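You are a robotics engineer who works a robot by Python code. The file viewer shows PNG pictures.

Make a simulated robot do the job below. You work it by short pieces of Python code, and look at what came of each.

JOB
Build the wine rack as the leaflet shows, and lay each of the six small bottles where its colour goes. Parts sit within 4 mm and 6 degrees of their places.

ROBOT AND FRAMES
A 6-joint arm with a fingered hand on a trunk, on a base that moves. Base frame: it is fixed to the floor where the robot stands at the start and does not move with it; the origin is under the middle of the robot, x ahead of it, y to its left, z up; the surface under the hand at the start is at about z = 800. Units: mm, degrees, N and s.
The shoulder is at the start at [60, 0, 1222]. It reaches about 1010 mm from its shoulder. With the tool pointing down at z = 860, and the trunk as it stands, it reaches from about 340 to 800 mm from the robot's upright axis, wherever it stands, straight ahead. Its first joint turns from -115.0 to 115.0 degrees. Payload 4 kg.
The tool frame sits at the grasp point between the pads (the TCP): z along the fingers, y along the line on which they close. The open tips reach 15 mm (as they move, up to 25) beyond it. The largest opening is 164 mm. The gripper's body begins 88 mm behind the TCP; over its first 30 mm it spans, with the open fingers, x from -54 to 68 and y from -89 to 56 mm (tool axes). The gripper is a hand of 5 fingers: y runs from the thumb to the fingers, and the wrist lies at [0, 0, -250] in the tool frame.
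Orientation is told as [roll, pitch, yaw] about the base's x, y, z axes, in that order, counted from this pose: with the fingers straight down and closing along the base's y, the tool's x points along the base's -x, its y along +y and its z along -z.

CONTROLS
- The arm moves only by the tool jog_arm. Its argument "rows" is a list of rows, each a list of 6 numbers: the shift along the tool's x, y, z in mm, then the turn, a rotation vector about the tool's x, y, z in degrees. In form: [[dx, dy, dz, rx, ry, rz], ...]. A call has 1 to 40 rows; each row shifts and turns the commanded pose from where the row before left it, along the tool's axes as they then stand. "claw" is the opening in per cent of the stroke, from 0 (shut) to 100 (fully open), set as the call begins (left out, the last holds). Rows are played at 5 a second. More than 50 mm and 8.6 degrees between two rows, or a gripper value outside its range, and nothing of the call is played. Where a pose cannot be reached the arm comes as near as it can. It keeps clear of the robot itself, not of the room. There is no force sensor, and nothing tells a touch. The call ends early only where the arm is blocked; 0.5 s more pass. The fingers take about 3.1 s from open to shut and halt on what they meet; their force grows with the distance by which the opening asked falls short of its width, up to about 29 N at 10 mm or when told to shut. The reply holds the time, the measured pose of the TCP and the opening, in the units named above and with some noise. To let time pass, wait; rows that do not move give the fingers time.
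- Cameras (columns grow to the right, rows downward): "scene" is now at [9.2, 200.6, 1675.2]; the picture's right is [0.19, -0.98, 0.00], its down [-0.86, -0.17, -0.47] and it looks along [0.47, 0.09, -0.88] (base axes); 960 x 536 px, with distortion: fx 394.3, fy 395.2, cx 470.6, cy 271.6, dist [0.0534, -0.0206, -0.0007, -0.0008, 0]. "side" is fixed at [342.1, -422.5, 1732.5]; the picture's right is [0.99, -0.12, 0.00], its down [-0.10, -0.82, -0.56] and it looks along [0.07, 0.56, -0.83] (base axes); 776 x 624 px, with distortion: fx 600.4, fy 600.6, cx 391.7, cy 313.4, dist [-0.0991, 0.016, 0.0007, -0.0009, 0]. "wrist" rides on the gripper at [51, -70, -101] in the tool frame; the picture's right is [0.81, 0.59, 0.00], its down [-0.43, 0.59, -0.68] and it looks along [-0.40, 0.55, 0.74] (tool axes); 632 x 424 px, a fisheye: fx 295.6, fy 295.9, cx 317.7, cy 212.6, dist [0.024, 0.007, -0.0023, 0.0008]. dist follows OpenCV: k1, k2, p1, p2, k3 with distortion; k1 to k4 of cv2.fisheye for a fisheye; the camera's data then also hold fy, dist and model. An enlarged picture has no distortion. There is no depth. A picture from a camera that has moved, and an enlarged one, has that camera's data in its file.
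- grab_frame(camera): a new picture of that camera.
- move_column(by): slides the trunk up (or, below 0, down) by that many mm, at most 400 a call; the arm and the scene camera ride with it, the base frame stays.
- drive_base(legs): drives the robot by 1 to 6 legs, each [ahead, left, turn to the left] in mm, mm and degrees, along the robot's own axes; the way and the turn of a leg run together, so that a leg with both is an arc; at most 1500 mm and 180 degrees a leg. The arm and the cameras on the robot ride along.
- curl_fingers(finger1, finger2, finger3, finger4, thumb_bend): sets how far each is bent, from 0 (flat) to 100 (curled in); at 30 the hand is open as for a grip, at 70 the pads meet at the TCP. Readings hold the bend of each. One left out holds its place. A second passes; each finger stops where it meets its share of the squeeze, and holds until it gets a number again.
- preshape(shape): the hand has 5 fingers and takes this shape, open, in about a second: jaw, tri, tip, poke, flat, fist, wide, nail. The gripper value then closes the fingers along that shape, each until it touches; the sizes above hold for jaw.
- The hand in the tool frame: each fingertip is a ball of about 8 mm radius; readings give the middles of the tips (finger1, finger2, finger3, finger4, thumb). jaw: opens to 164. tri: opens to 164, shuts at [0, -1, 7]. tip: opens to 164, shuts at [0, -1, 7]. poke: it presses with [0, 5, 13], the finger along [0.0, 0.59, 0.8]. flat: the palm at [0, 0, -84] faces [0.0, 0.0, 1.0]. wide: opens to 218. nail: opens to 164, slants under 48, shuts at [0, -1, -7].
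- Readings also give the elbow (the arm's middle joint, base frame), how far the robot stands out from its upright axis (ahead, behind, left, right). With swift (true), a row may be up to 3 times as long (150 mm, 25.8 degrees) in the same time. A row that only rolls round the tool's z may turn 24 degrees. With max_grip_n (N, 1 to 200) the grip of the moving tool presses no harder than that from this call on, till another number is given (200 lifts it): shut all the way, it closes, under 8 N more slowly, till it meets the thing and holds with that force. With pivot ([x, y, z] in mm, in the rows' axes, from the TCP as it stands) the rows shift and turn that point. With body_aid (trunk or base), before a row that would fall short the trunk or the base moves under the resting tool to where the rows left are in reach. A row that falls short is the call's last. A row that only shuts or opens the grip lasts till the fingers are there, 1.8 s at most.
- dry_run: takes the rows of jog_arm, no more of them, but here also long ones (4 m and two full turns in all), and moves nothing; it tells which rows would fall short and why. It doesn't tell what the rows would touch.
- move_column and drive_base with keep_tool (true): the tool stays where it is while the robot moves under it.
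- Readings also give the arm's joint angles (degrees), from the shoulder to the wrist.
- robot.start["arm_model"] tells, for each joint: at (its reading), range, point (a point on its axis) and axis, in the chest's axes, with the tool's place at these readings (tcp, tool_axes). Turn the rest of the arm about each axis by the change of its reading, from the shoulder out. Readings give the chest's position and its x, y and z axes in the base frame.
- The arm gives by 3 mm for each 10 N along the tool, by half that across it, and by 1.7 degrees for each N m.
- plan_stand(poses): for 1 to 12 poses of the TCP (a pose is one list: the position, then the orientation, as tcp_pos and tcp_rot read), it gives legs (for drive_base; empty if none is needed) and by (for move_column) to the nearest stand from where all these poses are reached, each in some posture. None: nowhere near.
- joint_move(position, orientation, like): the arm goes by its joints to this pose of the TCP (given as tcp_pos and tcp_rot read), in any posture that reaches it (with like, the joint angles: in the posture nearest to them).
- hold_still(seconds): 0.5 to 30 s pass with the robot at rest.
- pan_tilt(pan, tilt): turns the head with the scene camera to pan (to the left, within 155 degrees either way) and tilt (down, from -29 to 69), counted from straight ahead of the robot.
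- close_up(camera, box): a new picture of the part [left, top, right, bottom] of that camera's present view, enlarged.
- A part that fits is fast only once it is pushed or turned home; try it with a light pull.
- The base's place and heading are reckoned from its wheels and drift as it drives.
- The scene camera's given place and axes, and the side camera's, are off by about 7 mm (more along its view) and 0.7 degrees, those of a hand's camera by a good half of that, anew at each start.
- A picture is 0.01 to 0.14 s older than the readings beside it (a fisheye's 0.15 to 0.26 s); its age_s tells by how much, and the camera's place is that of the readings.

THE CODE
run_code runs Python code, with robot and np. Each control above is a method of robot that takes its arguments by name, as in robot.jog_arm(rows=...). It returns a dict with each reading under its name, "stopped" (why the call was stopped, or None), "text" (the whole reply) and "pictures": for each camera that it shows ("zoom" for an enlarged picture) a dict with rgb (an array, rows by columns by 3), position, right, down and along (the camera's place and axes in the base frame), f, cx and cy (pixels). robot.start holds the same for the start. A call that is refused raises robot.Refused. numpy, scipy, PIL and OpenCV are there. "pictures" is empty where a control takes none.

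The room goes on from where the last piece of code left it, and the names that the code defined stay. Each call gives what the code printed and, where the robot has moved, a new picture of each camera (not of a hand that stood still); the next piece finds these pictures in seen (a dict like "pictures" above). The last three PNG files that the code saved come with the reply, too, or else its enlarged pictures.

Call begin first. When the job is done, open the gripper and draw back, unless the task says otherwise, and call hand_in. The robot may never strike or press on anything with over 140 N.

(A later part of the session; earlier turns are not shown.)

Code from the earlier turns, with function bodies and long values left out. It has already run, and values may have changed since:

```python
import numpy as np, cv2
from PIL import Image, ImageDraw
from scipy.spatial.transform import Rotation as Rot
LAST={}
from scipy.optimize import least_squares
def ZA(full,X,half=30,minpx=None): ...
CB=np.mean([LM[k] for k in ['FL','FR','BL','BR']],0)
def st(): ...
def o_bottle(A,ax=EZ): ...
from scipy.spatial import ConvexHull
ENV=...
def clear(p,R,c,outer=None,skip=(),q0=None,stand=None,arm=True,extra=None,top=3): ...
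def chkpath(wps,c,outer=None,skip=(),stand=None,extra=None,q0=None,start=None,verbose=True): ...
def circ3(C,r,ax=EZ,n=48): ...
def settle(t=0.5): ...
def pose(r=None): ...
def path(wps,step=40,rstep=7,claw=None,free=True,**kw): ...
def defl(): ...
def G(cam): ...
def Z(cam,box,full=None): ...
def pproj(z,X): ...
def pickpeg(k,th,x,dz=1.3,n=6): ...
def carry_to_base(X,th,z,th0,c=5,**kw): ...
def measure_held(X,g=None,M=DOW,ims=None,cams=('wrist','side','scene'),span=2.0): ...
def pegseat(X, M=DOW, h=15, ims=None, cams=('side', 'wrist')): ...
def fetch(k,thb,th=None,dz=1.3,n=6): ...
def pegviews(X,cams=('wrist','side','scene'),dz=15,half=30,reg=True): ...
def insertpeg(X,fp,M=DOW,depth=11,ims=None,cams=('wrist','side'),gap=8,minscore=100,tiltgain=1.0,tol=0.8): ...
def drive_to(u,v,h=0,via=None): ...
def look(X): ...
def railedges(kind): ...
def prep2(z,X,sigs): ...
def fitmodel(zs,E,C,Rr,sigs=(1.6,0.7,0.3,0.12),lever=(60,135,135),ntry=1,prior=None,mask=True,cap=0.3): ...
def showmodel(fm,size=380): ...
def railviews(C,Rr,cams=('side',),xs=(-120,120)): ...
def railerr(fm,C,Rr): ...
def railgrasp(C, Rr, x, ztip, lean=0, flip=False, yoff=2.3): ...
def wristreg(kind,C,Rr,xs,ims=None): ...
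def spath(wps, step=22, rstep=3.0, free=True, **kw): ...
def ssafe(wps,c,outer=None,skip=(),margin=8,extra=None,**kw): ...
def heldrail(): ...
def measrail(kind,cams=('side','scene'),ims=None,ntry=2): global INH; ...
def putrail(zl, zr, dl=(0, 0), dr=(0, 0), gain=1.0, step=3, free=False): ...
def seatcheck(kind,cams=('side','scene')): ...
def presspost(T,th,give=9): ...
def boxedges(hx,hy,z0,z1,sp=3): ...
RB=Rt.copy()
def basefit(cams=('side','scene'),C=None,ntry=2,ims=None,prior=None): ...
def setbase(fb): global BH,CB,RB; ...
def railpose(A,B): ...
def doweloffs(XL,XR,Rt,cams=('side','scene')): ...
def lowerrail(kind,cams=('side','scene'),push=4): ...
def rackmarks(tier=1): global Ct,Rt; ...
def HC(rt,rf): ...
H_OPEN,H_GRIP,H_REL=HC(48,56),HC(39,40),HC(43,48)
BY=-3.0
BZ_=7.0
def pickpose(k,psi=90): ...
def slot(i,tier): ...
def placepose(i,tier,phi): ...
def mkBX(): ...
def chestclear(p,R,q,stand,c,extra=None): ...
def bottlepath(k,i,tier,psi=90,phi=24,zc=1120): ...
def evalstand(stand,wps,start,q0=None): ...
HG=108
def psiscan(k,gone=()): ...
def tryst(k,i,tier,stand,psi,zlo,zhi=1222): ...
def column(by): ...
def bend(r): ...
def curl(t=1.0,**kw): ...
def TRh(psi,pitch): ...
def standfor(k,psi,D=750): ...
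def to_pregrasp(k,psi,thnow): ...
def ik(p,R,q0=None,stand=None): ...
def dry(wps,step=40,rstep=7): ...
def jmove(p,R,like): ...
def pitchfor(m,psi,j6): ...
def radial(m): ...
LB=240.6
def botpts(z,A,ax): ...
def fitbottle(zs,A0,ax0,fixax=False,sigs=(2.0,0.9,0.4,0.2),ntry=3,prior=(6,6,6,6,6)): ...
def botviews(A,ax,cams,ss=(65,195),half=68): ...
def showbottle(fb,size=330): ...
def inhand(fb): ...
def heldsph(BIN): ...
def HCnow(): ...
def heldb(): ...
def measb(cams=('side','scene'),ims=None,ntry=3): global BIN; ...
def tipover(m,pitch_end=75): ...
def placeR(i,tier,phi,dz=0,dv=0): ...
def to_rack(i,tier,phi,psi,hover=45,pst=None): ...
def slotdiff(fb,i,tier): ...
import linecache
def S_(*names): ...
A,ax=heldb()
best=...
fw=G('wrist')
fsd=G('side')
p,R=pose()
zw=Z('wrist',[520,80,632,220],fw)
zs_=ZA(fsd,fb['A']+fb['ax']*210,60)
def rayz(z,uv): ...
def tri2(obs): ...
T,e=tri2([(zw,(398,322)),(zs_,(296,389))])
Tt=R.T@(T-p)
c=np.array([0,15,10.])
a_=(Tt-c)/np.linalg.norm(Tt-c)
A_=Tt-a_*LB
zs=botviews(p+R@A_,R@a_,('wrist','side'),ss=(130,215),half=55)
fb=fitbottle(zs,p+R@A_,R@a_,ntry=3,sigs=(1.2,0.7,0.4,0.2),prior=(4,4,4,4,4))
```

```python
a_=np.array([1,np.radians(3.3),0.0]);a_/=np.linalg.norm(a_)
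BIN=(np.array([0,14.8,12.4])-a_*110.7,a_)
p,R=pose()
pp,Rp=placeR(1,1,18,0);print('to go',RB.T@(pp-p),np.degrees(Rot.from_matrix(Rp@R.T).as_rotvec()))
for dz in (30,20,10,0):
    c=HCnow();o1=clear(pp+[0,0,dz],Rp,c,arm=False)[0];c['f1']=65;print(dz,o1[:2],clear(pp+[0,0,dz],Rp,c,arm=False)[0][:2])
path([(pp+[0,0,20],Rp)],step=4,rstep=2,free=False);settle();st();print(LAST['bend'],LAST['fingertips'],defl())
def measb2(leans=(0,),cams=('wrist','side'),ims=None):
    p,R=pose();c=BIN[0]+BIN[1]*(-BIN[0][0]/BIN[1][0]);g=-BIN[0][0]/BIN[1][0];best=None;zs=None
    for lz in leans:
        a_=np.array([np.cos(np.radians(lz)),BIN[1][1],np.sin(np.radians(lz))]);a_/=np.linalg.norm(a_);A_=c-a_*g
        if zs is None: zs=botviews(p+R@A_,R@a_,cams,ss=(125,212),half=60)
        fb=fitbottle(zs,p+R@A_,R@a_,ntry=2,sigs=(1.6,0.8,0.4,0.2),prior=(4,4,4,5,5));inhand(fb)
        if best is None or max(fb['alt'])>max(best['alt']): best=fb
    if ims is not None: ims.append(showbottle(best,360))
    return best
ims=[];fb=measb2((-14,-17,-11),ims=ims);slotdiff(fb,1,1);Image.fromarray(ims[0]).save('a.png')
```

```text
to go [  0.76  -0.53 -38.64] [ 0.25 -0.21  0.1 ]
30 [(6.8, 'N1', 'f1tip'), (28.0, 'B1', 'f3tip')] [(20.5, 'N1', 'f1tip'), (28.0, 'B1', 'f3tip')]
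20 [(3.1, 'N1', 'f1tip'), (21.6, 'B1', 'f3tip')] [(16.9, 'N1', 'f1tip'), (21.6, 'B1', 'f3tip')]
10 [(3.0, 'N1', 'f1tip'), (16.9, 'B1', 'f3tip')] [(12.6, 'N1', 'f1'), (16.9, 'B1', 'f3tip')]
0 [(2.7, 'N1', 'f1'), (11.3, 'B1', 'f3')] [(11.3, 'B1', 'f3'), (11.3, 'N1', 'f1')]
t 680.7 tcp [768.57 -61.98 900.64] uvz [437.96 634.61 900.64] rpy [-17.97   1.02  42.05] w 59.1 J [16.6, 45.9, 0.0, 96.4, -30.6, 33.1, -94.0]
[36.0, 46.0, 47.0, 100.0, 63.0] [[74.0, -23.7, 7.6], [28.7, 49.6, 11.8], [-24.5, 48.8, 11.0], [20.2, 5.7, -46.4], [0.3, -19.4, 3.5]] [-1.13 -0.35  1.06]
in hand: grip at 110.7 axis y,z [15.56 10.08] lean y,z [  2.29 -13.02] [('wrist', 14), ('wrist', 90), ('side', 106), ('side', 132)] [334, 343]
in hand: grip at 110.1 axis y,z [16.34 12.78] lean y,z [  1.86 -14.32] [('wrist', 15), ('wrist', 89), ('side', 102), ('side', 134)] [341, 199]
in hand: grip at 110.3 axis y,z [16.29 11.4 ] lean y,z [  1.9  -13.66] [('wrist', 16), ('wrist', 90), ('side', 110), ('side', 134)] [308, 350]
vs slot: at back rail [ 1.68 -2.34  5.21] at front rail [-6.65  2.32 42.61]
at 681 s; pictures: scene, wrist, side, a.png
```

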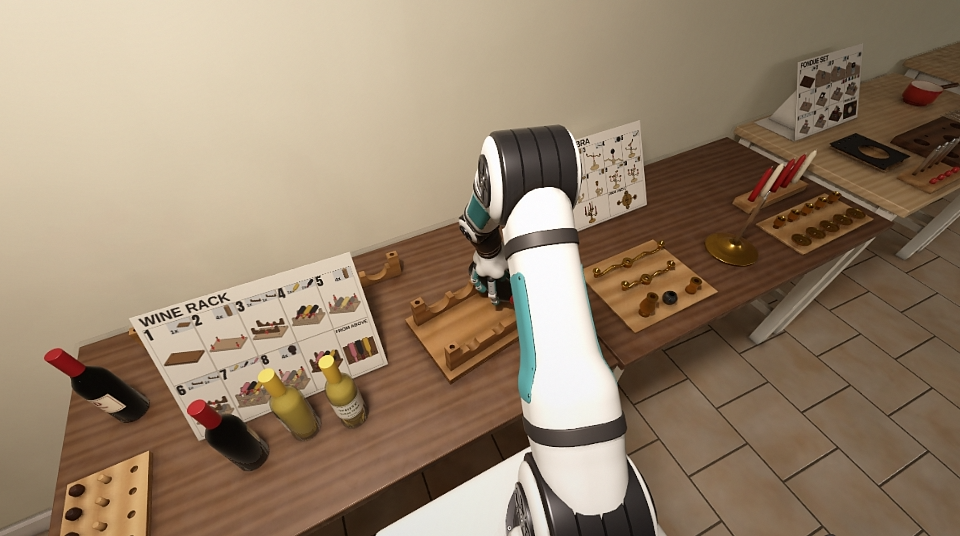

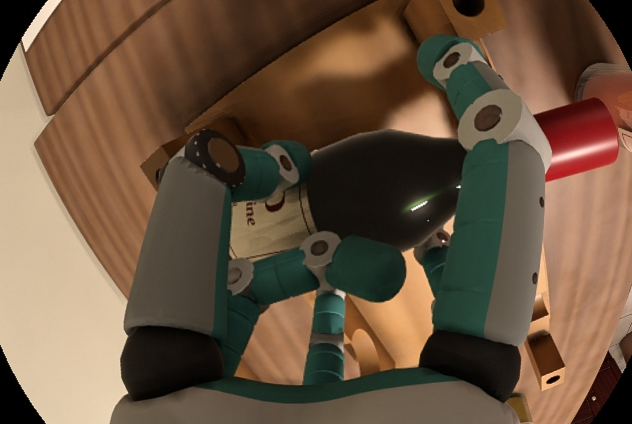

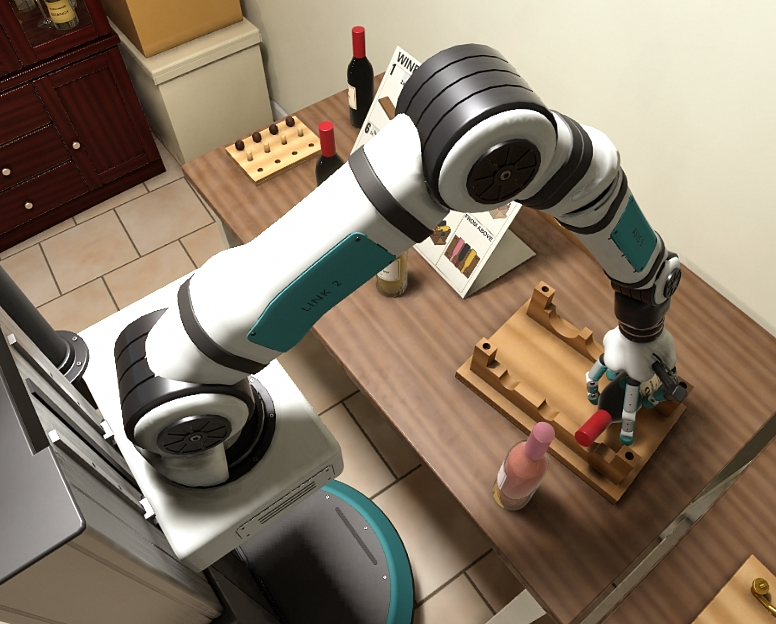

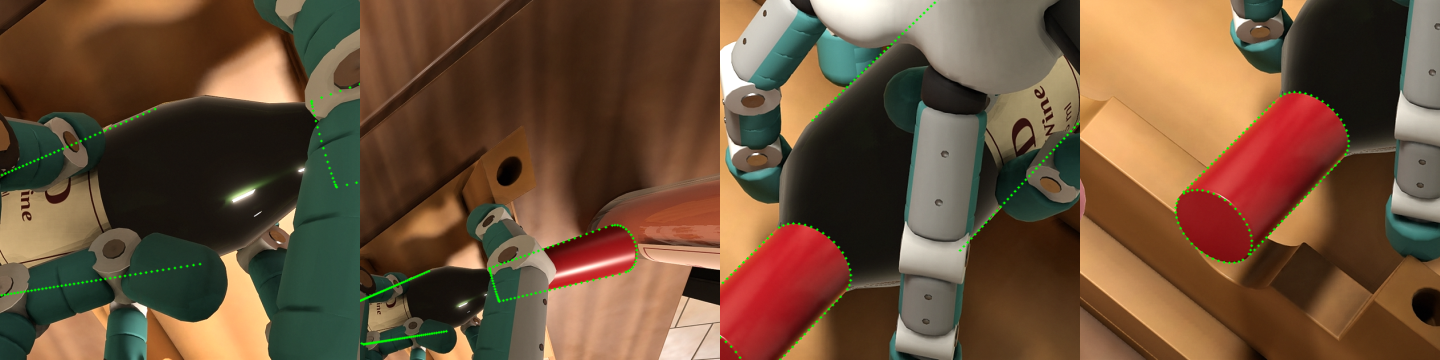

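```python
path([(pp+[0,0,8]+RB[:,1]*0.7,Rp)],step=2.5,rstep=2,free=False);settle();st();print(LAST['bend'],LAST['fingertips'],defl())
ims=[];fb=measb2((-7,-10),ims=ims);slotdiff(fb,1,1);Image.fromarray(ims[0]).save('a.png')
```

```text
t 682.7 tcp [769.11 -61.54 888.64] uvz [437.85 635.3  888.64] rpy [-17.97   1.02  42.05] w 43.4 J [16.6, 47.6, 0.0, 95.5, -31.0, 32.6, -93.1]
[44.0, 47.0, 48.0, 100.0, 62.0] [[58.1, -18.7, 6.7], [25.1, 46.5, 11.8], [-25.3, 46.2, 10.9], [20.2, 5.7, -46.4], [-0.5, -22.5, 4.7]] [0.23 0.55 1.06]
in hand: grip at 115.4 axis y,z [11.26 15.79] lean y,z [-0.31 -4.12] [('wrist', 11), ('wrist', 54), ('side', 75), ('side', 120)] [238, 255]
in hand: grip at 112.9 axis y,z [10.69 13.93] lean y,z [-0.62 -5.12] [('wrist', 11), ('wrist', 38), ('side', 79), ('side', 116)] [237, 93]
vs slot: at back rail [ 1.78  5.31 -0.32] at front rail [ 7.77  6.04 13.74]
at 683 s; pictures: scene, wrist, side, a.png
```

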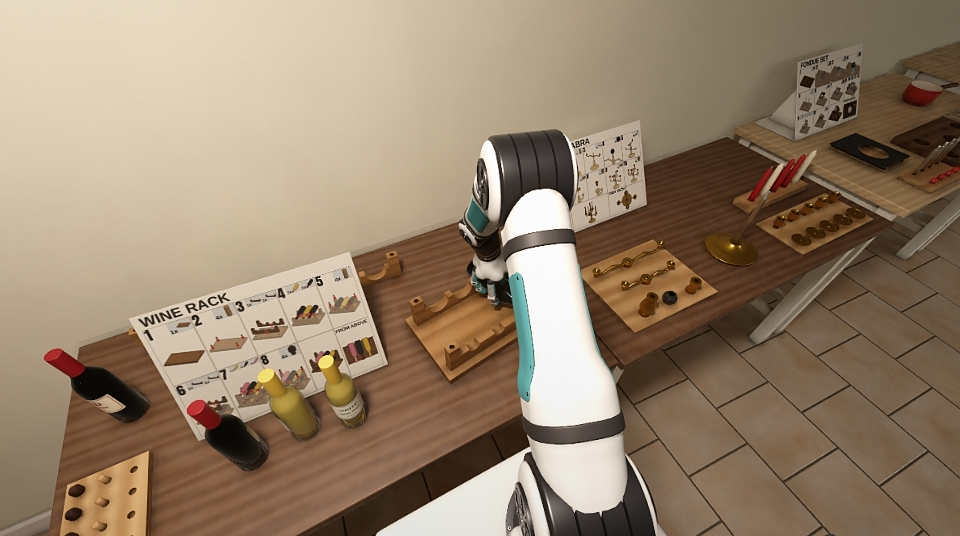

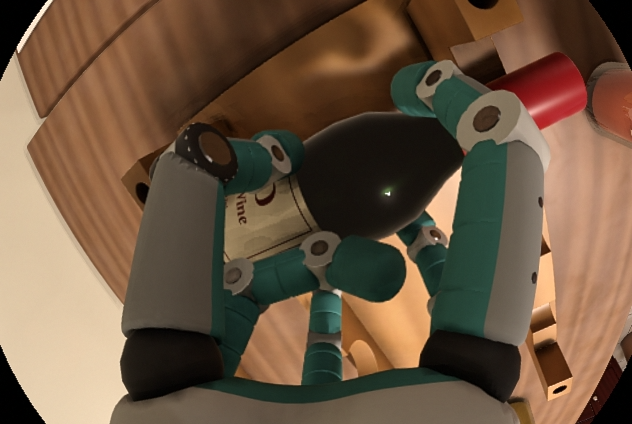

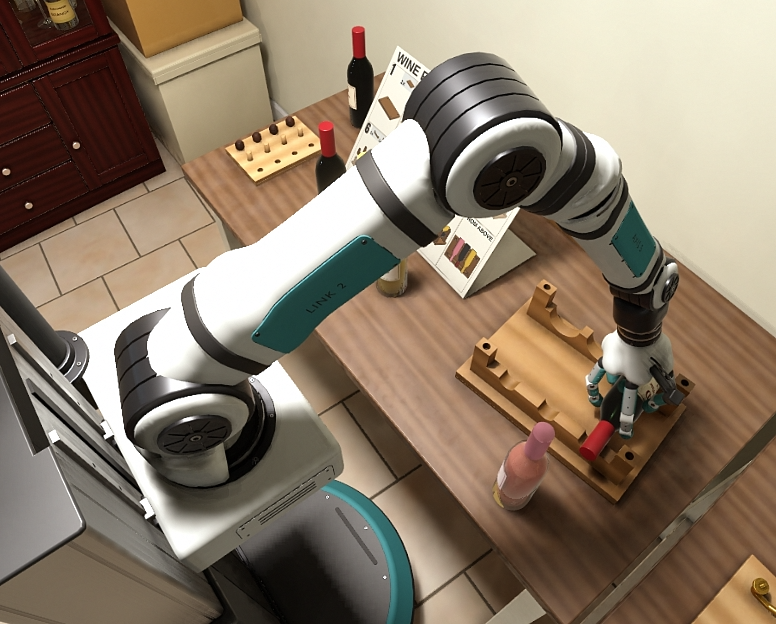

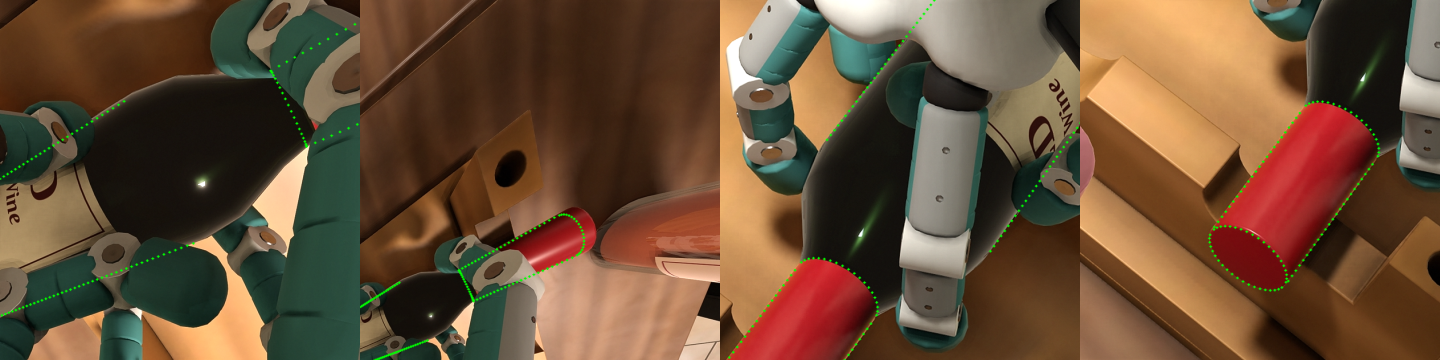

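```python
def refit(fb,offs=(-12,-8,-4,4,8),ims=None):
    zs=fb['zs'];best=fb;sd=[z for z in zs if z['cam']=='side']
    if sd:
        o=sd[0]['position']
        for t in offs:
            for t2 in (t,0):
                T=fb['A']+fb['ax']*LB;B=fb['A']+fb['ax']*90
                T=T+(T-o)/np.linalg.norm(T-o)*t;B=B+(B-o)/np.linalg.norm(B-o)*t2;ax=(T-B)/np.linalg.norm(T-B)
                f2=fitbottle(zs,T-ax*LB,ax,ntry=1,sigs=(0.8,0.4,0.2),prior=(4,4,4,5,5))
                if max(f2['alt'])>max(best['alt']): best=f2
    if ims is not None: ims.append(showbottle(best,360))
    return best
import time;t0=time.time()
ims=[];fb=refit(fb,ims=ims);inhand(fb);slotdiff(fb,1,1);Image.fromarray(ims[0]).save('a.png');print(time.time()-t0)
```

```text
in hand: grip at 119.5 axis y,z [13.4 23.6] lean y,z [-0.1  -4.73] [('wrist', 13), ('wrist', 47), ('side', 80), ('side', 121)] [263]
vs slot: at back rail [ 2.51  9.2  -9.43] at front rail [ 7.4  10.02  6.05]
18.03394079208374
at 683 s; pictures: a.png
```

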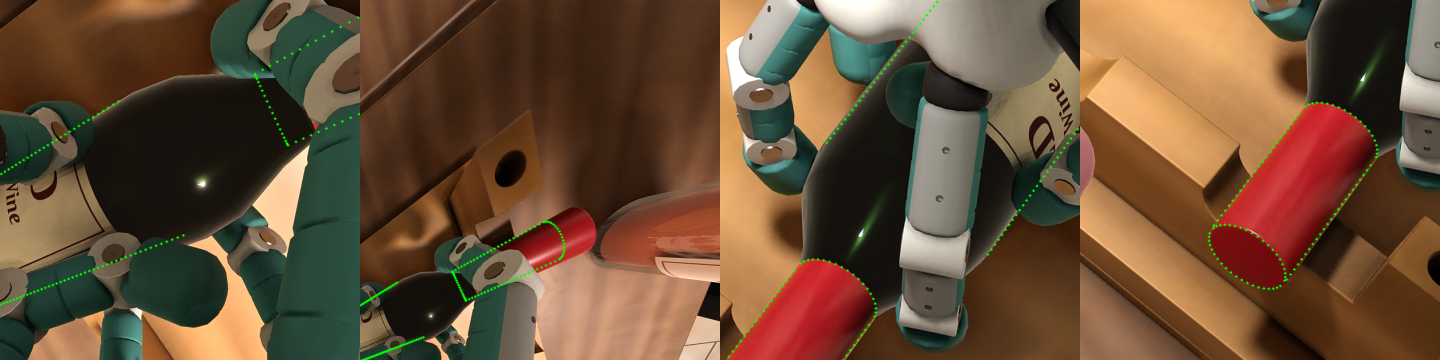

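```python
src='''
def capmask(z,col):
    f=cv2.GaussianBlur(z['rgb'].astype(np.float32),(0,0),1.0);r,g,b=f[...,0]+2,f[...,1]+2,f[...,2]+2
    if col=='red': m=(r>2.3*g)&(r>45)&(b>0.72*g)
    elif col=='wh': m=(g>0.72*r)&(b<0.42*g)&(r>110)
    else: m=(r>1.35*g)&(b>0.98*g)&(r>70)
    return cv2.morphologyEx(m.astype(np.uint8),cv2.MORPH_OPEN,np.ones((3,3),np.uint8))
def caphull(z,A,ax):
    P=np.vstack([circ3(A+ax*179.3,13.75,ax,36)[:-1],circ3(A+ax*(LB-0.8),13.75,ax,36)[:-1],circ3(A+ax*LB,13.0,ax,36)[:-1]]);return ConvexHull(pproj(z,P))
def cappts(z,A,ax,col,gate=16):
    m=capmask(z,col);s=((A+ax*210-z['position'])@z['along'])/z['f'];eq=caphull(z,A,ax).equations
    n,lab,stt,cen=cv2.connectedComponentsWithStats(m);keep=np.zeros_like(m)
    for i in range(1,n):
        if stt[i,4]*s*s>25 and (eq[:,:2]@cen[i]+eq[:,2]).max()*s<gate*0.6: keep[lab==i]=1
    cs,_=cv2.findContours(keep,cv2.RETR_EXTERNAL,cv2.CHAIN_APPROX_NONE)
    if not cs: return np.zeros((0,2)),s
    P=np.vstack([c[:,0] for c in cs]).astype(float);H,Wd=m.shape
    f=z['rgb'].astype(np.float32);fing=((f[...,1]>f[...,0]*1.1)&(f[...,1]>25)).astype(np.uint8);fing=cv2.dilate(fing,np.ones((9,9),np.uint8))
    ok=(P[:,0]>3)&(P[:,0]<Wd-4)&(P[:,1]>3)&(P[:,1]<H-4)&(fing[P[:,1].astype(int),P[:,0].astype(int)]==0)&((P@eq[:,:2].T+eq[:,2]).max(1)*s<gate)
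    P=P[ok];return P[::max(1,len(P)//160)],s
def fitcap(zs,A0,ax0,col,sg=110,sp=3.0):
    D=[(z,)+cappts(z,A0,ax0,col) for z in zs];D=[d for d in D if len(d[1])>15]
    e1=np.cross(ax0,[0.3,0.2,1.]);e1/=np.linalg.norm(e1);e2=np.cross(ax0,e1)
    def un(x):
        T=A0+ax0*LB+x[:3];B=A0+ax0*sg+e1*x[3]+e2*x[4]+ax0*(x[:3]@ax0);ax=(T-B)/np.linalg.norm(T-B);return T-ax*LB,ax
    def res(x):
        A,ax=un(x);o=[]
        for z,P,s in D:
            eq=caphull(z,A,ax).equations;o.append(((P@eq[:,:2].T+eq[:,2]).max(1)+0.5)*s)
        return o
    def f(x,c):
        d=np.concatenate(res(x));r=np.where(d>0,np.sign(d)*np.sqrt(2*c*c*np.log1p((d/c)**2)),-c*np.sqrt(d*d/(d*d+c*c)))
        return np.r_[r,x[3:]/sp*1.5]
    x=np.zeros(5)
    for c in(6,2.5,1.0,0.4): x=least_squares(f,x,args=(c,),diff_step=None,x_scale=1.0,max_nfev=25).x
    A,ax=un(x);rs=res(x)
    return dict(A=A,ax=ax,score=[(d[0]['cam'],int((abs(r)<0.4).sum()),len(r)) for d,r in zip(D,rs)],alt=[0],zs=[d[0] for d in D],D=D)
def showcap(fb,size=380):
    out=[]
    for z,P,s in fb['D']:
        im=np.clip(z['rgb']*1.3,0,255).astype(np.uint8);Q=botpts(z,fb['A'],fb['ax'])[0];Q=Q[(Q-z['position'])@z['along']>20]
        for u in P: cv2.circle(im,(int(u[0]),int(u[1])),2,(0,200,255),-1)
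        for u in pproj(z,Q):
            if abs(u).max()<2000: cv2.circle(im,(int(round(u[0]*16)),int(round(u[1]*16))),28,(0,255,0),-1,cv2.LINE_AA,4)
        H,Wd=im.shape[:2];s=min(H,Wd);out.append(cv2.resize(im[(H-s)//2:(H+s)//2,(Wd-s)//2:(Wd+s)//2],(size,size),interpolation=cv2.INTER_AREA))
    return np.hstack(out)
def meascap(col,A,ax,cams=('wrist','side'),ims=None,sp=3.0,half=62):
    fb=fitcap(botviews(A,ax,cams,ss=(205,),half=half),A,ax,col,sp=sp)
    if ims is not None: ims.append(showcap(fb))
    return fb
'''
open('lib13.py','w').write(src);exec(src)
p,R=pose();a_=np.array([1,0,-0.1]);a_/=np.linalg.norm(a_);A_=np.array([0,13,11.])-a_*111
ims=[];fb=meascap('red',p+R@A_,R@a_,ims=ims);inhand(fb);slotdiff(fb,1,1);Image.fromarray(ims[0]).save('a.png')
```

```text
in hand: grip at 112.0 axis y,z [14.33 10.63] lean y,z [-2.74 -4.48] [('wrist', 21, 173), ('side', 69, 190)] [0]
vs slot: at back rail [-5.17  1.42  2.67] at front rail [ 6.95  2.8  19.76]
at 683 s; pictures: a.png
```

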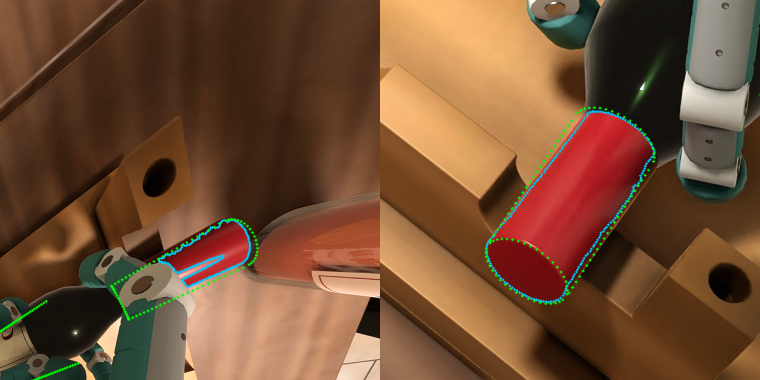

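```python
def capmask(z,col):
    f=cv2.GaussianBlur(z['rgb'].astype(np.float32),(0,0),0.8);r,g,b=f[...,0]+2,f[...,1]+2,f[...,2]+2
    if col=='red': m=((r>2.15*g)&(r>24)&(b>0.62*g))|((r>1.35*g)&(b>0.93*g)&(r>90))
    elif col=='wh': m=(g>0.72*r)&(b<0.42*g)&(r>110)
    else: m=(r>1.35*g)&(b>0.98*g)&(r>70)
    m=cv2.morphologyEx(m.astype(np.uint8),cv2.MORPH_OPEN,np.ones((3,3),np.uint8))
    return cv2.morphologyEx(m,cv2.MORPH_CLOSE,np.ones((9,9),np.uint8))
ims=[];fb=meascap('red',p+R@A_,R@a_,ims=ims,half=45);inhand(fb);slotdiff(fb,1,1)
zs=botviews(fb['A'],fb['ax'],('wrist','side'),ss=(125,212),half=50)
f2=fitbottle(zs,fb['A'],fb['ax'],ntry=1,sigs=(0.6,0.35,0.2),prior=(2,2,2,3,3));inhand(f2);slotdiff(f2,1,1)
Image.fromarray(ims[0]).save('a.png');Image.fromarray(showbottle(f2,380)).save('b.png')
for z in fb['zs']:
    c=pproj(z,np.array([fb['A']+fb['ax']*220]))[0].astype(int);print(z['cam'],z['rgb'][c[1]-70:c[1]+70:8,c[0]].tolist())
```

```text
in hand: grip at 112.1 axis y,z [11.79 10.77] lean y,z [-1.57 -3.72] [('wrist', 57, 221), ('side', 59, 179)] [0]
vs slot: at back rail [-1.7   1.91  4.58] at front rail [ 7.97  2.82 18.65]
in hand: grip at 112.9 axis y,z [10.41 13.5 ] lean y,z [-0.49 -4.88] [('wrist', 7), ('wrist', 30), ('side', 63), ('side', 117)] [215]
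vs slot: at back rail [2.04 2.79 1.43] at front rail [ 7.85  3.72 17.65]
wrist [[119, 85, 65], [122, 89, 69], [123, 88, 69], [49, 10, 5], [60, 12, 8], [80, 16, 14], [94, 15, 15], [109, 17, 18], [118, 20, 21], [134, 35, 35], [181, 110, 104], [170, 87, 82], [146, 30, 32], [144, 27, 26], [148, 133, 118], [161, 146, 131], [166, 150, 135], [169, 154, 139]]
side [[156, 48, 46], [155, 47, 46], [154, 43, 44], [148, 37, 39], [146, 34, 36], [142, 30, 32], [140, 29, 32], [140, 32, 34], [139, 32, 33], [140, 35, 35], [140, 35, 36], [135, 33, 33], [134, 34, 33], [133, 32, 33], [132, 34, 33], [131, 35, 35], [130, 36, 34], [124, 32, 31]]
at 683 s; pictures: a.png, b.png
```

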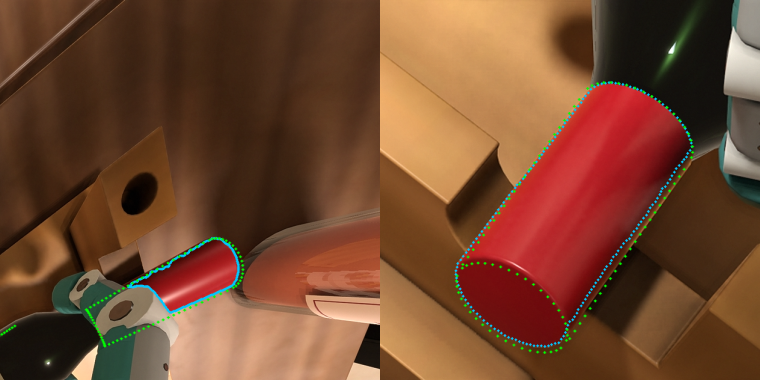

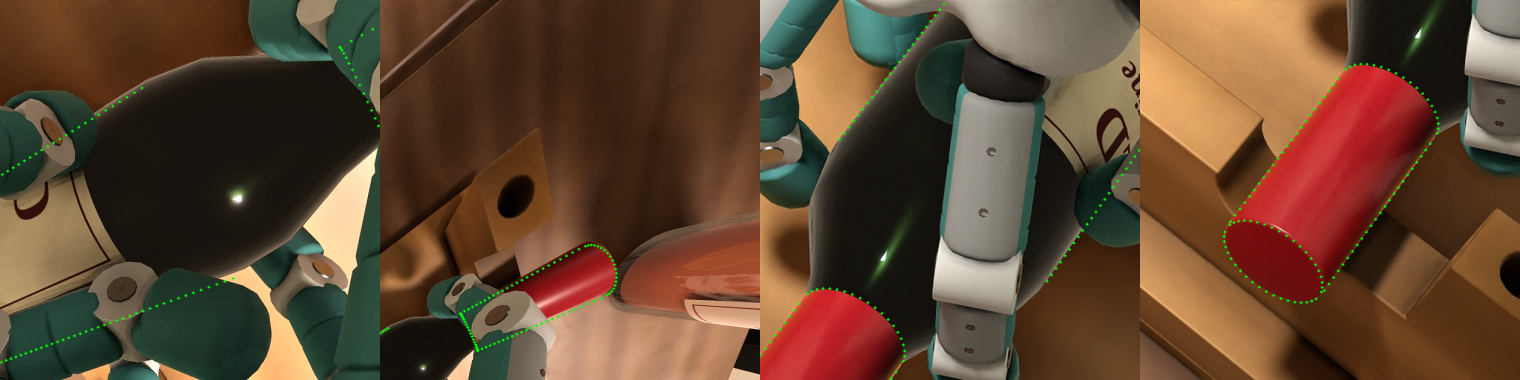

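```python
p,R=pose();A0,ax0=slot(1,1);Pv=A0+ax0*45
Q=Rot.from_euler('z',-2.6,degrees=True).as_matrix()
p1=Pv+Q@(p-Pv)-RB[:,1]*2.5;R1=Q@R
print(clear(p1-[0,0,8],R1,HCnow(),arm=False)[0])
path([(p1,R1),(p1-[0,0,6.5],R1)],step=1.5,rstep=0.8,free=False);settle();st();print(LAST['bend'],LAST['fingertips'],defl())
def measb3(col,A,ax,cams=('wrist','side'),ims=None):
    fb=meascap(col,A,ax,cams,half=45);zs=botviews(fb['A'],fb['ax'],cams,ss=(125,212),half=50)
    f2=fitbottle(zs,fb['A'],fb['ax'],ntry=1,sigs=(0.6,0.35,0.2),prior=(2,2,2,3,3))
    if ims is not None: ims.append(showbottle(f2,330))
    return f2
ims=[];fb=measb3('red',A0+[0,0,3],ax0,ims=ims);inhand(fb);slotdiff(fb,1,1);Image.fromarray(ims[0]).save('a.png')
```

```text
[(10.9, 'B1', 'f3'), (12.9, 'N1', 'f1'), (30.5, 'base', 'f3tip')]
t 685.2 tcp [765.02 -61.09 882.14] uvz [435.42 631.98 882.14] rpy [-17.97   1.02  39.45] w 43.4 J [16.4, 48.0, 0.0, 95.8, -31.5, 32.7, -89.7]
[44.0, 47.0, 47.0, 100.0, 62.0] [[58.1, -18.7, 6.7], [25.3, 46.7, 12.0], [-25.5, 46.5, 11.3], [20.2, 5.7, -46.4], [0.2, -21.0, 5.3]] [-0.53 -1.57  3.36]
in hand: grip at 113.4 axis y,z [12.39 13.85] lean y,z [ 1.31 -0.57] [('wrist', 9), ('wrist', 68), ('side', 57), ('side', 124)] [259]
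vs slot: at back rail [ 0.85  0.97 -0.52] at front rail [-1.62  1.02  2.72]
at 685 s; pictures: scene, wrist, side, a.png
```

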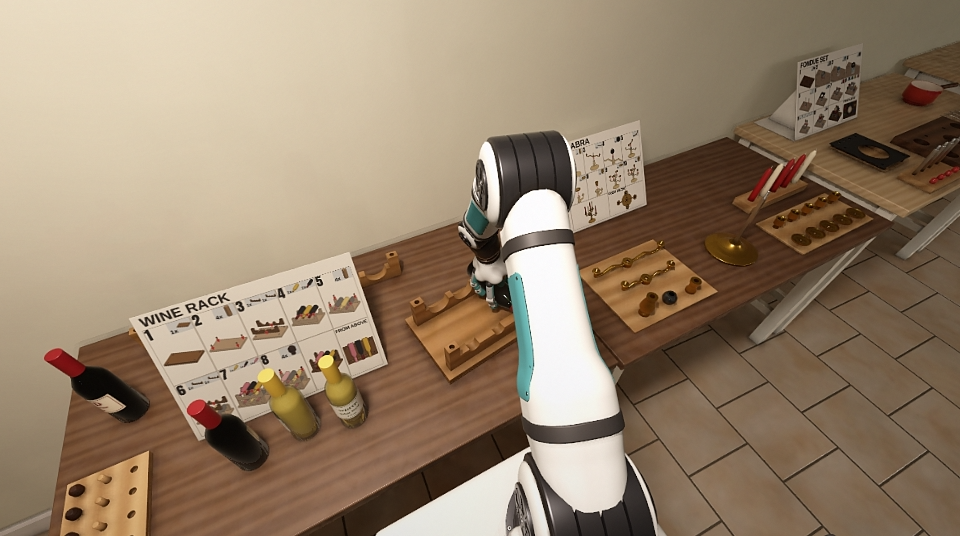

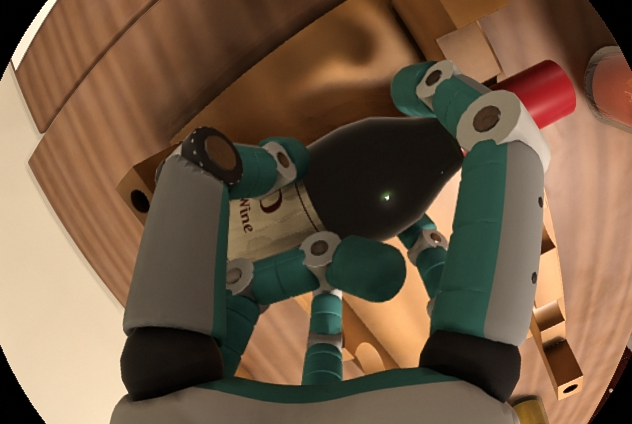

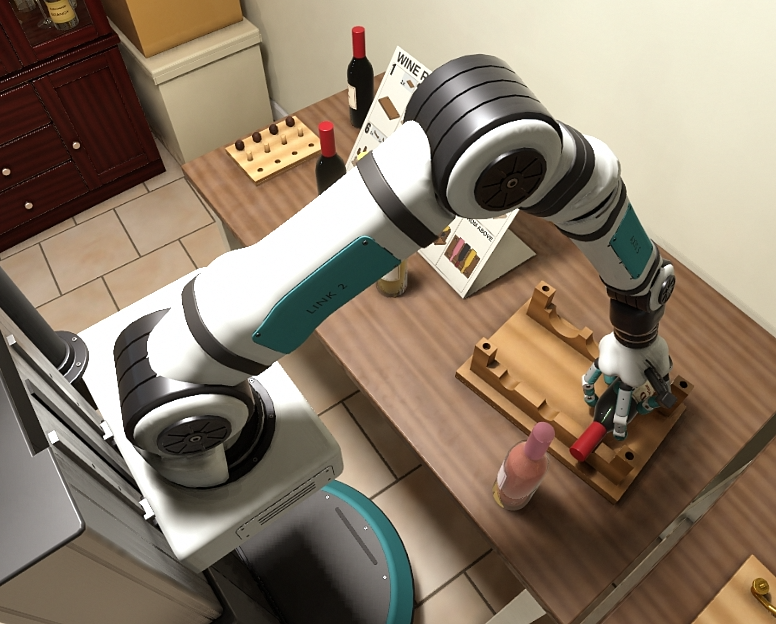

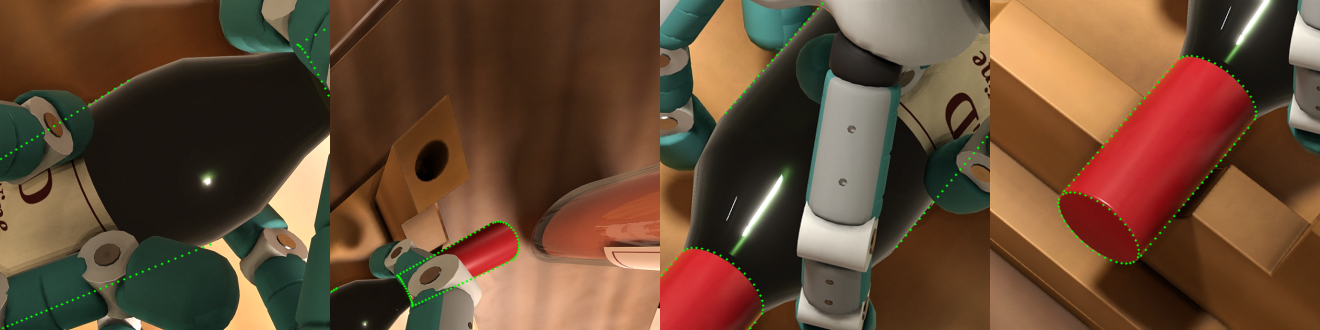

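```python
curl(0.5,thumb_bend=bend(33),finger2=bend(62),finger3=bend(62),finger1=43)
ENV['s11']=o_bottle(*slot(1,1));p,R=pose();print(defl())
print(clear(p,R,HCnow(),arm=False,top=4)[0])
w_,e,q=chkpath([(p-R[:,2]*70,R)],HCnow())
if w_[0][0]>-1:
    path([(p-R[:,2]*20,R)],step=5,free=False);path([(p-R[:,2]*70,R),(p-R[:,2]*70+[0,0,90],R)],step=20);settle();st()
    A0,ax0=slot(1,1);ims=[];fb=measb3('red',A0,ax0,cams=('wrist','side','scene'),ims=ims);slotdiff(fb,1,1);Image.fromarray(ims[0]).save('a.png')
```

```text
bend [43.0, 43.0, 43.0, 100.0, 57.0] tips [[59.8, -20.1, 5.9], [36.5, 51.1, 6.0], [-36.6, 50.9, 6.6], [20.2, 5.7, -46.4], [0.1, -34.5, 7.2]]
[ 0.15 -0.57  1.36]
[(-0.1, 's11', 'f2tip'), (8.7, 'B1', 'f3'), (11.9, 'N1', 'f1'), (29.4, 'base', 'f3tip')]
path [(10.3, 's11', 'f2tip'), (17.6, 'B1', 'f3tip'), (21.5, 'N1', 'f1tip'), (51.6, 'base', 'f3tip')] ikerr 0.0 qmin [ 14.  40.  96. -30.  35. -92.] qmax [ 16.  46.  99. -28.  38. -91.]
t 690.8 tcp [ 752.14  -43.08 1038.91] uvz [ 413.38  629.83 1038.91] rpy [-17.9    1.06  39.39] w 47.1 J [14.2, 30.9, 0.0, 98.1, -22.9, 47.1, -98.6]
vs slot: at back rail [ 2.84  0.63 -2.51] at front rail [0.28 0.68 0.07]
at 691 s; pictures: scene, wrist, side, a.png
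```

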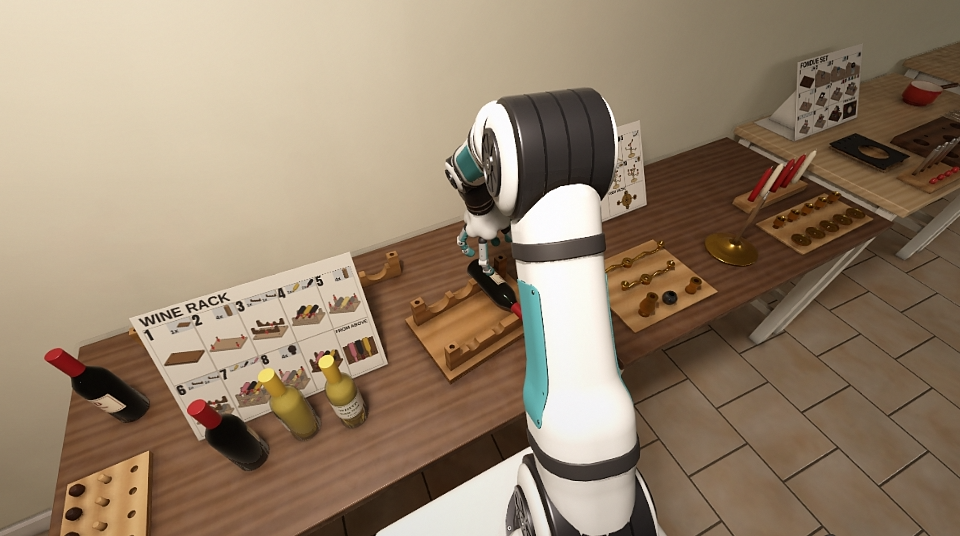

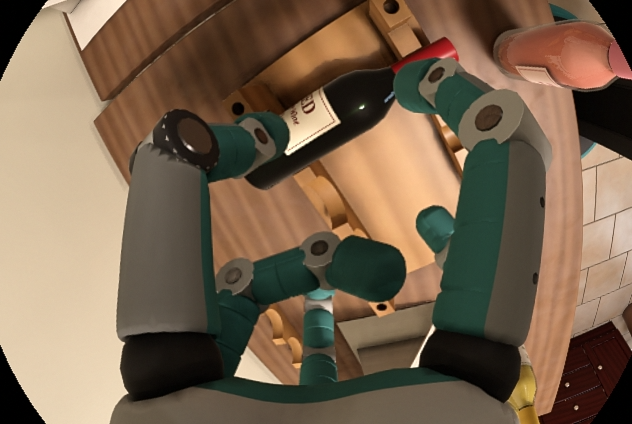

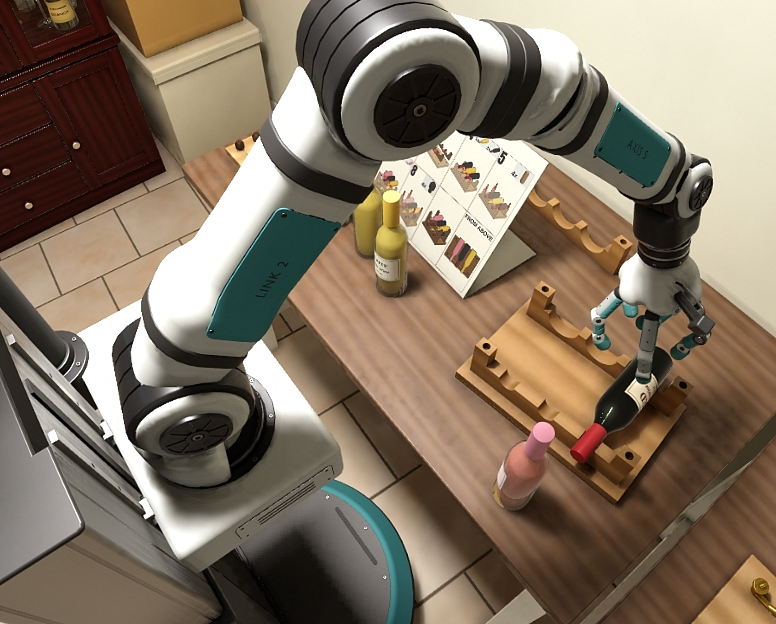

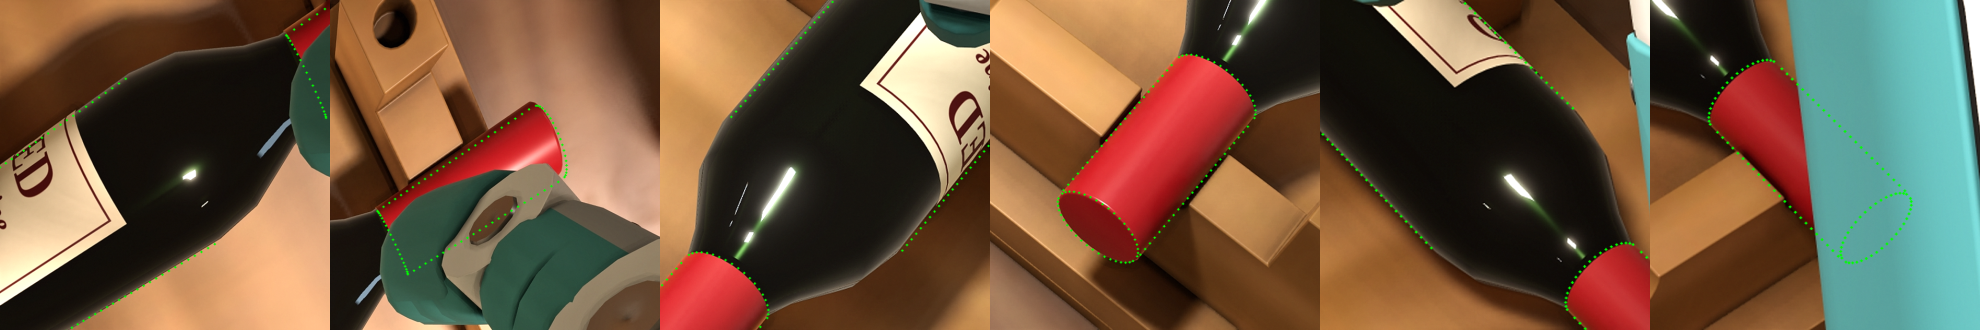

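```python
ks=[k for k in linecache.cache if k.startswith('code')];print(ks[-30:])
def nodefs(k):
    out=[];skip=False
    for l in linecache.getlines(k):
        if l.startswith('def '): skip=True;continue
        if skip and (l.startswith(' ') or not l.strip()): continue
        skip=False;out.append(l)
    return ''.join(out)
for k in range(81,90): print('##',k);print(nodefs('code%d'%k))
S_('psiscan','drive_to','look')
```

```text
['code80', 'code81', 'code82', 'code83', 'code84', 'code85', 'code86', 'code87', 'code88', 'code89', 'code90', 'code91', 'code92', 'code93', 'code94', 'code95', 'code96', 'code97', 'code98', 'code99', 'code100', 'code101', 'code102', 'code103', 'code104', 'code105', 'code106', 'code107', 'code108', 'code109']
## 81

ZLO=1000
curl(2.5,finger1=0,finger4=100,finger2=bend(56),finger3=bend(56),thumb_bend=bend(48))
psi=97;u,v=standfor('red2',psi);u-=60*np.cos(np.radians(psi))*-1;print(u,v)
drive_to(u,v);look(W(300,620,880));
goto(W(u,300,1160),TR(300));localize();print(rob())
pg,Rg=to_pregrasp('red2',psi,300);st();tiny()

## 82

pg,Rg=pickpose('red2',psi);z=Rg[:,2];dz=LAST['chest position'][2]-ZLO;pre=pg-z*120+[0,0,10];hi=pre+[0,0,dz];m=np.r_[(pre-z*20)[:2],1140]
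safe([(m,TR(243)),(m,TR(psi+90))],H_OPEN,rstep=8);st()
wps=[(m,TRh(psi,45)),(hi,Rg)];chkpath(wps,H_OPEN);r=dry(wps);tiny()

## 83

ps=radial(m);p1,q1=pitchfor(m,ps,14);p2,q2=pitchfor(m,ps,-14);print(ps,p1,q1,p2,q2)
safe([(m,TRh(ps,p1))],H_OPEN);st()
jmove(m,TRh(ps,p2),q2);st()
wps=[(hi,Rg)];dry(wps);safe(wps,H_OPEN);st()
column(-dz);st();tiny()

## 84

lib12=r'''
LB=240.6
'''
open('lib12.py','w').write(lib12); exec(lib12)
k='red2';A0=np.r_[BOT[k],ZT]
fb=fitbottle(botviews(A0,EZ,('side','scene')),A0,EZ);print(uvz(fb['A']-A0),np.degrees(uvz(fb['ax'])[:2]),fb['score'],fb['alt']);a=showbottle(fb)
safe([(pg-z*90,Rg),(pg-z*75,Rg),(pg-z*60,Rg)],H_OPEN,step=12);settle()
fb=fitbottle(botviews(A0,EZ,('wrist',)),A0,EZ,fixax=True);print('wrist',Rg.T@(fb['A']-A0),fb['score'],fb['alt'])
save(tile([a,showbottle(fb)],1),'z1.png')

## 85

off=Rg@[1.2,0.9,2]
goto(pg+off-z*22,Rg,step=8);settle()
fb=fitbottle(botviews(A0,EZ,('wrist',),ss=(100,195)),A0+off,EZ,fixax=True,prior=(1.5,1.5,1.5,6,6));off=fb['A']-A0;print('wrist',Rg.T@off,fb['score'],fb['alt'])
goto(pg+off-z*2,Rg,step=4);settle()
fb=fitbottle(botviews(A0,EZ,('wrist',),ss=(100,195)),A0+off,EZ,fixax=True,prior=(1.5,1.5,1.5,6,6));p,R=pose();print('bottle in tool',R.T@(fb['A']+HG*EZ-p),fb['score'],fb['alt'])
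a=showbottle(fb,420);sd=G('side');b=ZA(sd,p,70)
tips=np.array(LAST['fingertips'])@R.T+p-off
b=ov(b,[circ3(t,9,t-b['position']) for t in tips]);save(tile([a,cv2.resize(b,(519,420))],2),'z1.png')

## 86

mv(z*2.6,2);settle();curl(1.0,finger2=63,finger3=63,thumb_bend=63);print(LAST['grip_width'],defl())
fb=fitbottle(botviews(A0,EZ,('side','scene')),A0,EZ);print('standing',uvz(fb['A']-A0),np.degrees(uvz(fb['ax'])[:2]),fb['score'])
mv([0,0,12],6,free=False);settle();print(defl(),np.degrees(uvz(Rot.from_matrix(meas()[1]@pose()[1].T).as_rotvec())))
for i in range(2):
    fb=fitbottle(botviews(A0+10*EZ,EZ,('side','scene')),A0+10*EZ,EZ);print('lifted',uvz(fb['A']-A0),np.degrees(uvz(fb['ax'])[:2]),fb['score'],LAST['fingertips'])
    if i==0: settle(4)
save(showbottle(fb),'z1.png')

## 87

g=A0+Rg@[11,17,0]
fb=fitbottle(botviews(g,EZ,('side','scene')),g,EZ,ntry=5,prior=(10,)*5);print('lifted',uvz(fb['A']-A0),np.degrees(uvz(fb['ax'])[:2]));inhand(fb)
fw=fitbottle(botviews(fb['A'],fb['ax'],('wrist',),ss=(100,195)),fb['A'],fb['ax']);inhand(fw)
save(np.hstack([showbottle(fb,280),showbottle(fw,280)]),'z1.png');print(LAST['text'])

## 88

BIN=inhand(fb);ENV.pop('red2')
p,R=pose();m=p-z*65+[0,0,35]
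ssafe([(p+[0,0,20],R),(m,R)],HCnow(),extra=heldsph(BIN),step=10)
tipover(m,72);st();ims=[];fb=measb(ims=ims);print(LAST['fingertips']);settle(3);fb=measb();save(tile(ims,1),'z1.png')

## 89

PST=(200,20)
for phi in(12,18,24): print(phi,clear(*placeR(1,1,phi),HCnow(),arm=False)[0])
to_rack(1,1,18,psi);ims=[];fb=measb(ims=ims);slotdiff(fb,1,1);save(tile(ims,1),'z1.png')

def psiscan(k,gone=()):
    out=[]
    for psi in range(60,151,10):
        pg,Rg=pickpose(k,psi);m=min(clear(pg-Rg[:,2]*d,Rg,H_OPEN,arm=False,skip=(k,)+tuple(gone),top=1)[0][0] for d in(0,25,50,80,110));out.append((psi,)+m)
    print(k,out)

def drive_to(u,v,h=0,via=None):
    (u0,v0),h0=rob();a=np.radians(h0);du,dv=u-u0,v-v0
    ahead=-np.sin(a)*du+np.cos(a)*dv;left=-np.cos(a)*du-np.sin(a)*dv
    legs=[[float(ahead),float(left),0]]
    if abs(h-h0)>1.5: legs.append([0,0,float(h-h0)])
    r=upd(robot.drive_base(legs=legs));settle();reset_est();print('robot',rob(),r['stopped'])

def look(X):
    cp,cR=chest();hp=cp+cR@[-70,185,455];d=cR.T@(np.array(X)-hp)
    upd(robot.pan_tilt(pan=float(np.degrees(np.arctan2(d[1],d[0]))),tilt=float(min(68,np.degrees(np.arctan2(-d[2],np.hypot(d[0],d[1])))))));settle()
at 691 s; pictures: none, as the robot has not moved
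```

```python
print(H_OPEN,H_REL,BY,BZ_,HG)
psiscan('wh2');psiscan('red1',('wh2',));psiscan('wh1',('wh2','red1'));psiscan('rose');psiscan('red3',('wh2','red1','wh1','d4','d5','d6','d7'))
BINs=BIN
for hg in (102,105,108):
  for zz in (7,3):
    BIN=(np.array([-hg,-3,zz],float),np.array([1.,0,0]))
    for phi in (18,24,30):
        print(hg,zz,phi,'mid',clear(*placeR(0,1,phi),H_REL,arm=False)[0],'left',clear(*placeR(-1,1,phi),H_REL,arm=False)[0][:2])
```

```text
{'f1': 135, 'f4': -75, 'th': 48.78048780487805, 'f2': 58.53658536585366, 'f3': 58.53658536585366} {'f1': 135, 'f4': -75, 'th': 42.6829268292683, 'f2': 48.78048780487805, 'f3': 48.78048780487805} -3.0 7.0 108
wh2 [(60, -6.4, 'wh1', 'th'), (70, 1.4, 'wh1', 'th'), (80, 7.6, 'wh1', 'th'), (90, 16.2, 'wh1', 'th'), (100, 24.2, 'wh1', 'thtip'), (110, 29.7, 'wh1', 'thtip'), (120, 36.5, 'wh1', 'thtip'), (130, 43.9, 'wh1', 'thtip'), (140, 51.7, 'wh1', 'thtip'), (150, 53.0, 'table', 'palm')]
red1 [(60, 36.5, 'wh1', 'f2tip'), (70, 30.2, 'wh1', 'f2tip'), (80, 25.6, 'wh1', 'f2tip'), (90, 18.6, 'wh1', 'f2'), (100, 12.4, 'wh1', 'f2'), (110, 6.9, 'wh1', 'f2'), (120, -2.7, 'wh1', 'f3'), (130, -10.6, 'wh1', 'f3'), (140, -24.8, 'wh1', 'f3'), (150, -37.8, 'wh1', 'f3')]
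wh1 [(60, 53.0, 'table', 'palm'), (70, 53.0, 'table', 'palm'), (80, 53.0, 'table', 'palm'), (90, 53.0, 'table', 'palm'), (100, 53.0, 'table', 'palm'), (110, 53.0, 'table', 'palm'), (120, 53.0, 'table', 'palm'), (130, 53.0, 'table', 'palm'), (140, 53.0, 'table', 'palm'), (150, 50.5, 'leaflet', 'f3')]
rose [(60, 53.0, 'table', 'palm'), (70, 53.5, 'table', 'palm'), (80, 54.5, 'table', 'palm'), (90, 54.8, 'table', 'f3'), (100, 54.8, 'table', 'f3'), (110, 54.5, 'table', 'palm'), (120, 53.5, 'table', 'palm'), (130, 53.0, 'table', 'palm'), (140, 48.9, 's11', 'f3tip'), (150, 43.2, 's11', 'f3tip')]
red3 [(60, 17.8, 'c3', 'palm'), (70, 13.9, 'c2', 'palm'), (80, 16.0, 'c0', 'wrist'), (90, 36.7, 'tray', 'palm'), (100, 27.5, 'leaflet', 'f3'), (110, 7.7, 'leaflet', 'f3'), (120, -12.0, 'leaflet', 'f3'), (130, -32.6, 'leaflet', 'f3'), (140, -49.1, 'leaflet', 'f3'), (150, -63.1, 'leaflet', 'f3')]
102 7 18 mid [(-0.8, 'B1', 'f3'), (2.5, 's11', 'thtip'), (16.2, 'N1', 'f1tip')] left [(-6.1, 'B1', 'f3'), (16.2, 'N1', 'f1tip')]
102 7 24 mid [(-1.8, 'B1', 'f3'), (5.5, 's11', 'thtip'), (17.5, 'base', 'f2tip')] left [(-5.2, 'B1', 'f3'), (17.5, 'base', 'f2tip')]
102 7 30 mid [(-2.8, 'B1', 'f3'), (8.7, 's11', 'thtip'), (13.6, 'base', 'f2tip')] left [(-4.1, 'B1', 'f3'), (13.6, 'base', 'f2tip')]
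102 3 18 mid [(-0.9, 'B1', 'f3'), (-0.1, 's11', 'thtip'), (12.4, 'N1', 'f1tip')] left [(-6.1, 'B1', 'f3'), (12.4, 'N1', 'f1tip')]
102 3 24 mid [(-1.9, 'B1', 'f3'), (2.8, 's11', 'thtip'), (13.8, 'base', 'f2tip')] left [(-5.9, 'B1', 'f3'), (13.8, 'base', 'f2tip')]
102 3 30 mid [(-3.0, 'B1', 'f3'), (5.5, 's11', 'thtip'), (10.1, 'base', 'f2tip')] left [(-5.3, 'B1', 'f3'), (10.1, 'base', 'f2tip')]
105 7 18 mid [(2.2, 'B1', 'f3'), (2.5, 's11', 'thtip'), (16.2, 'N1', 'f1tip')] left [(-3.1, 'B1', 'f3'), (16.2, 'N1', 'f1tip')]
105 7 24 mid [(1.2, 'B1', 'f3'), (5.5, 's11', 'thtip'), (17.5, 'base', 'f2tip')] left [(-2.5, 'B1', 'f3'), (17.5, 'base', 'f2tip')]
105 7 30 mid [(0.1, 'B1', 'f3'), (8.7, 's11', 'thtip'), (13.6, 'base', 'f2tip')] left [(-1.7, 'B1', 'f3'), (13.6, 'base', 'f2tip')]
105 3 18 mid [(-0.1, 's11', 'thtip'), (1.8, 'B1', 'f3'), (12.4, 'N1', 'f1tip')] left [(-3.1, 'B1', 'f3'), (12.4, 'N1', 'f1tip')]
105 3 24 mid [(1.0, 'B1', 'f3'), (2.8, 's11', 'thtip'), (13.8, 'base', 'f2tip')] left [(-3.0, 'B1', 'f3'), (13.8, 'base', 'f2tip')]
105 3 30 mid [(-0.2, 'B1', 'f3'), (5.5, 's11', 'thtip'), (10.1, 'base', 'f2tip')] left [(-2.6, 'B1', 'f3'), (10.1, 'base', 'f2tip')]
108 7 18 mid [(2.5, 's11', 'thtip'), (5.2, 'B1', 'f3'), (16.6, 'N1', 'f1tip')] left [(-0.1, 'B1', 'f3'), (16.6, 'N1', 'f1tip')]
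108 7 24 mid [(4.2, 'B1', 'f3'), (5.5, 's11', 'thtip'), (17.5, 'base', 'f2tip')] left [(0.3, 'B1', 'f3'), (17.5, 'base', 'f2tip')]
108 7 30 mid [(3.1, 'B1', 'f3'), (8.7, 's11', 'thtip'), (13.6, 'base', 'f2tip')] left [(0.9, 'B1', 'f3'), (13.6, 'base', 'f2tip')]
108 3 18 mid [(-0.1, 's11', 'thtip'), (4.7, 'B1', 'f3'), (12.8, 'N1', 'f1tip')] left [(-0.1, 'B1', 'f3'), (12.8, 'N1', 'f1tip')]
108 3 24 mid [(2.8, 's11', 'thtip'), (3.8, 'B1', 'f3'), (13.8, 'base', 'f2tip')] left [(0.0, 'B1', 'f3'), (13.8, 'base', 'f2tip')]
108 3 30 mid [(2.6, 'B1', 'f3'), (5.5, 's11', 'thtip'), (10.1, 'base', 'f2tip')] left [(0.3, 'B1', 'f3'), (10.1, 'base', 'f2tip')]
at 691 s; pictures: none, as the robot has not moved
```

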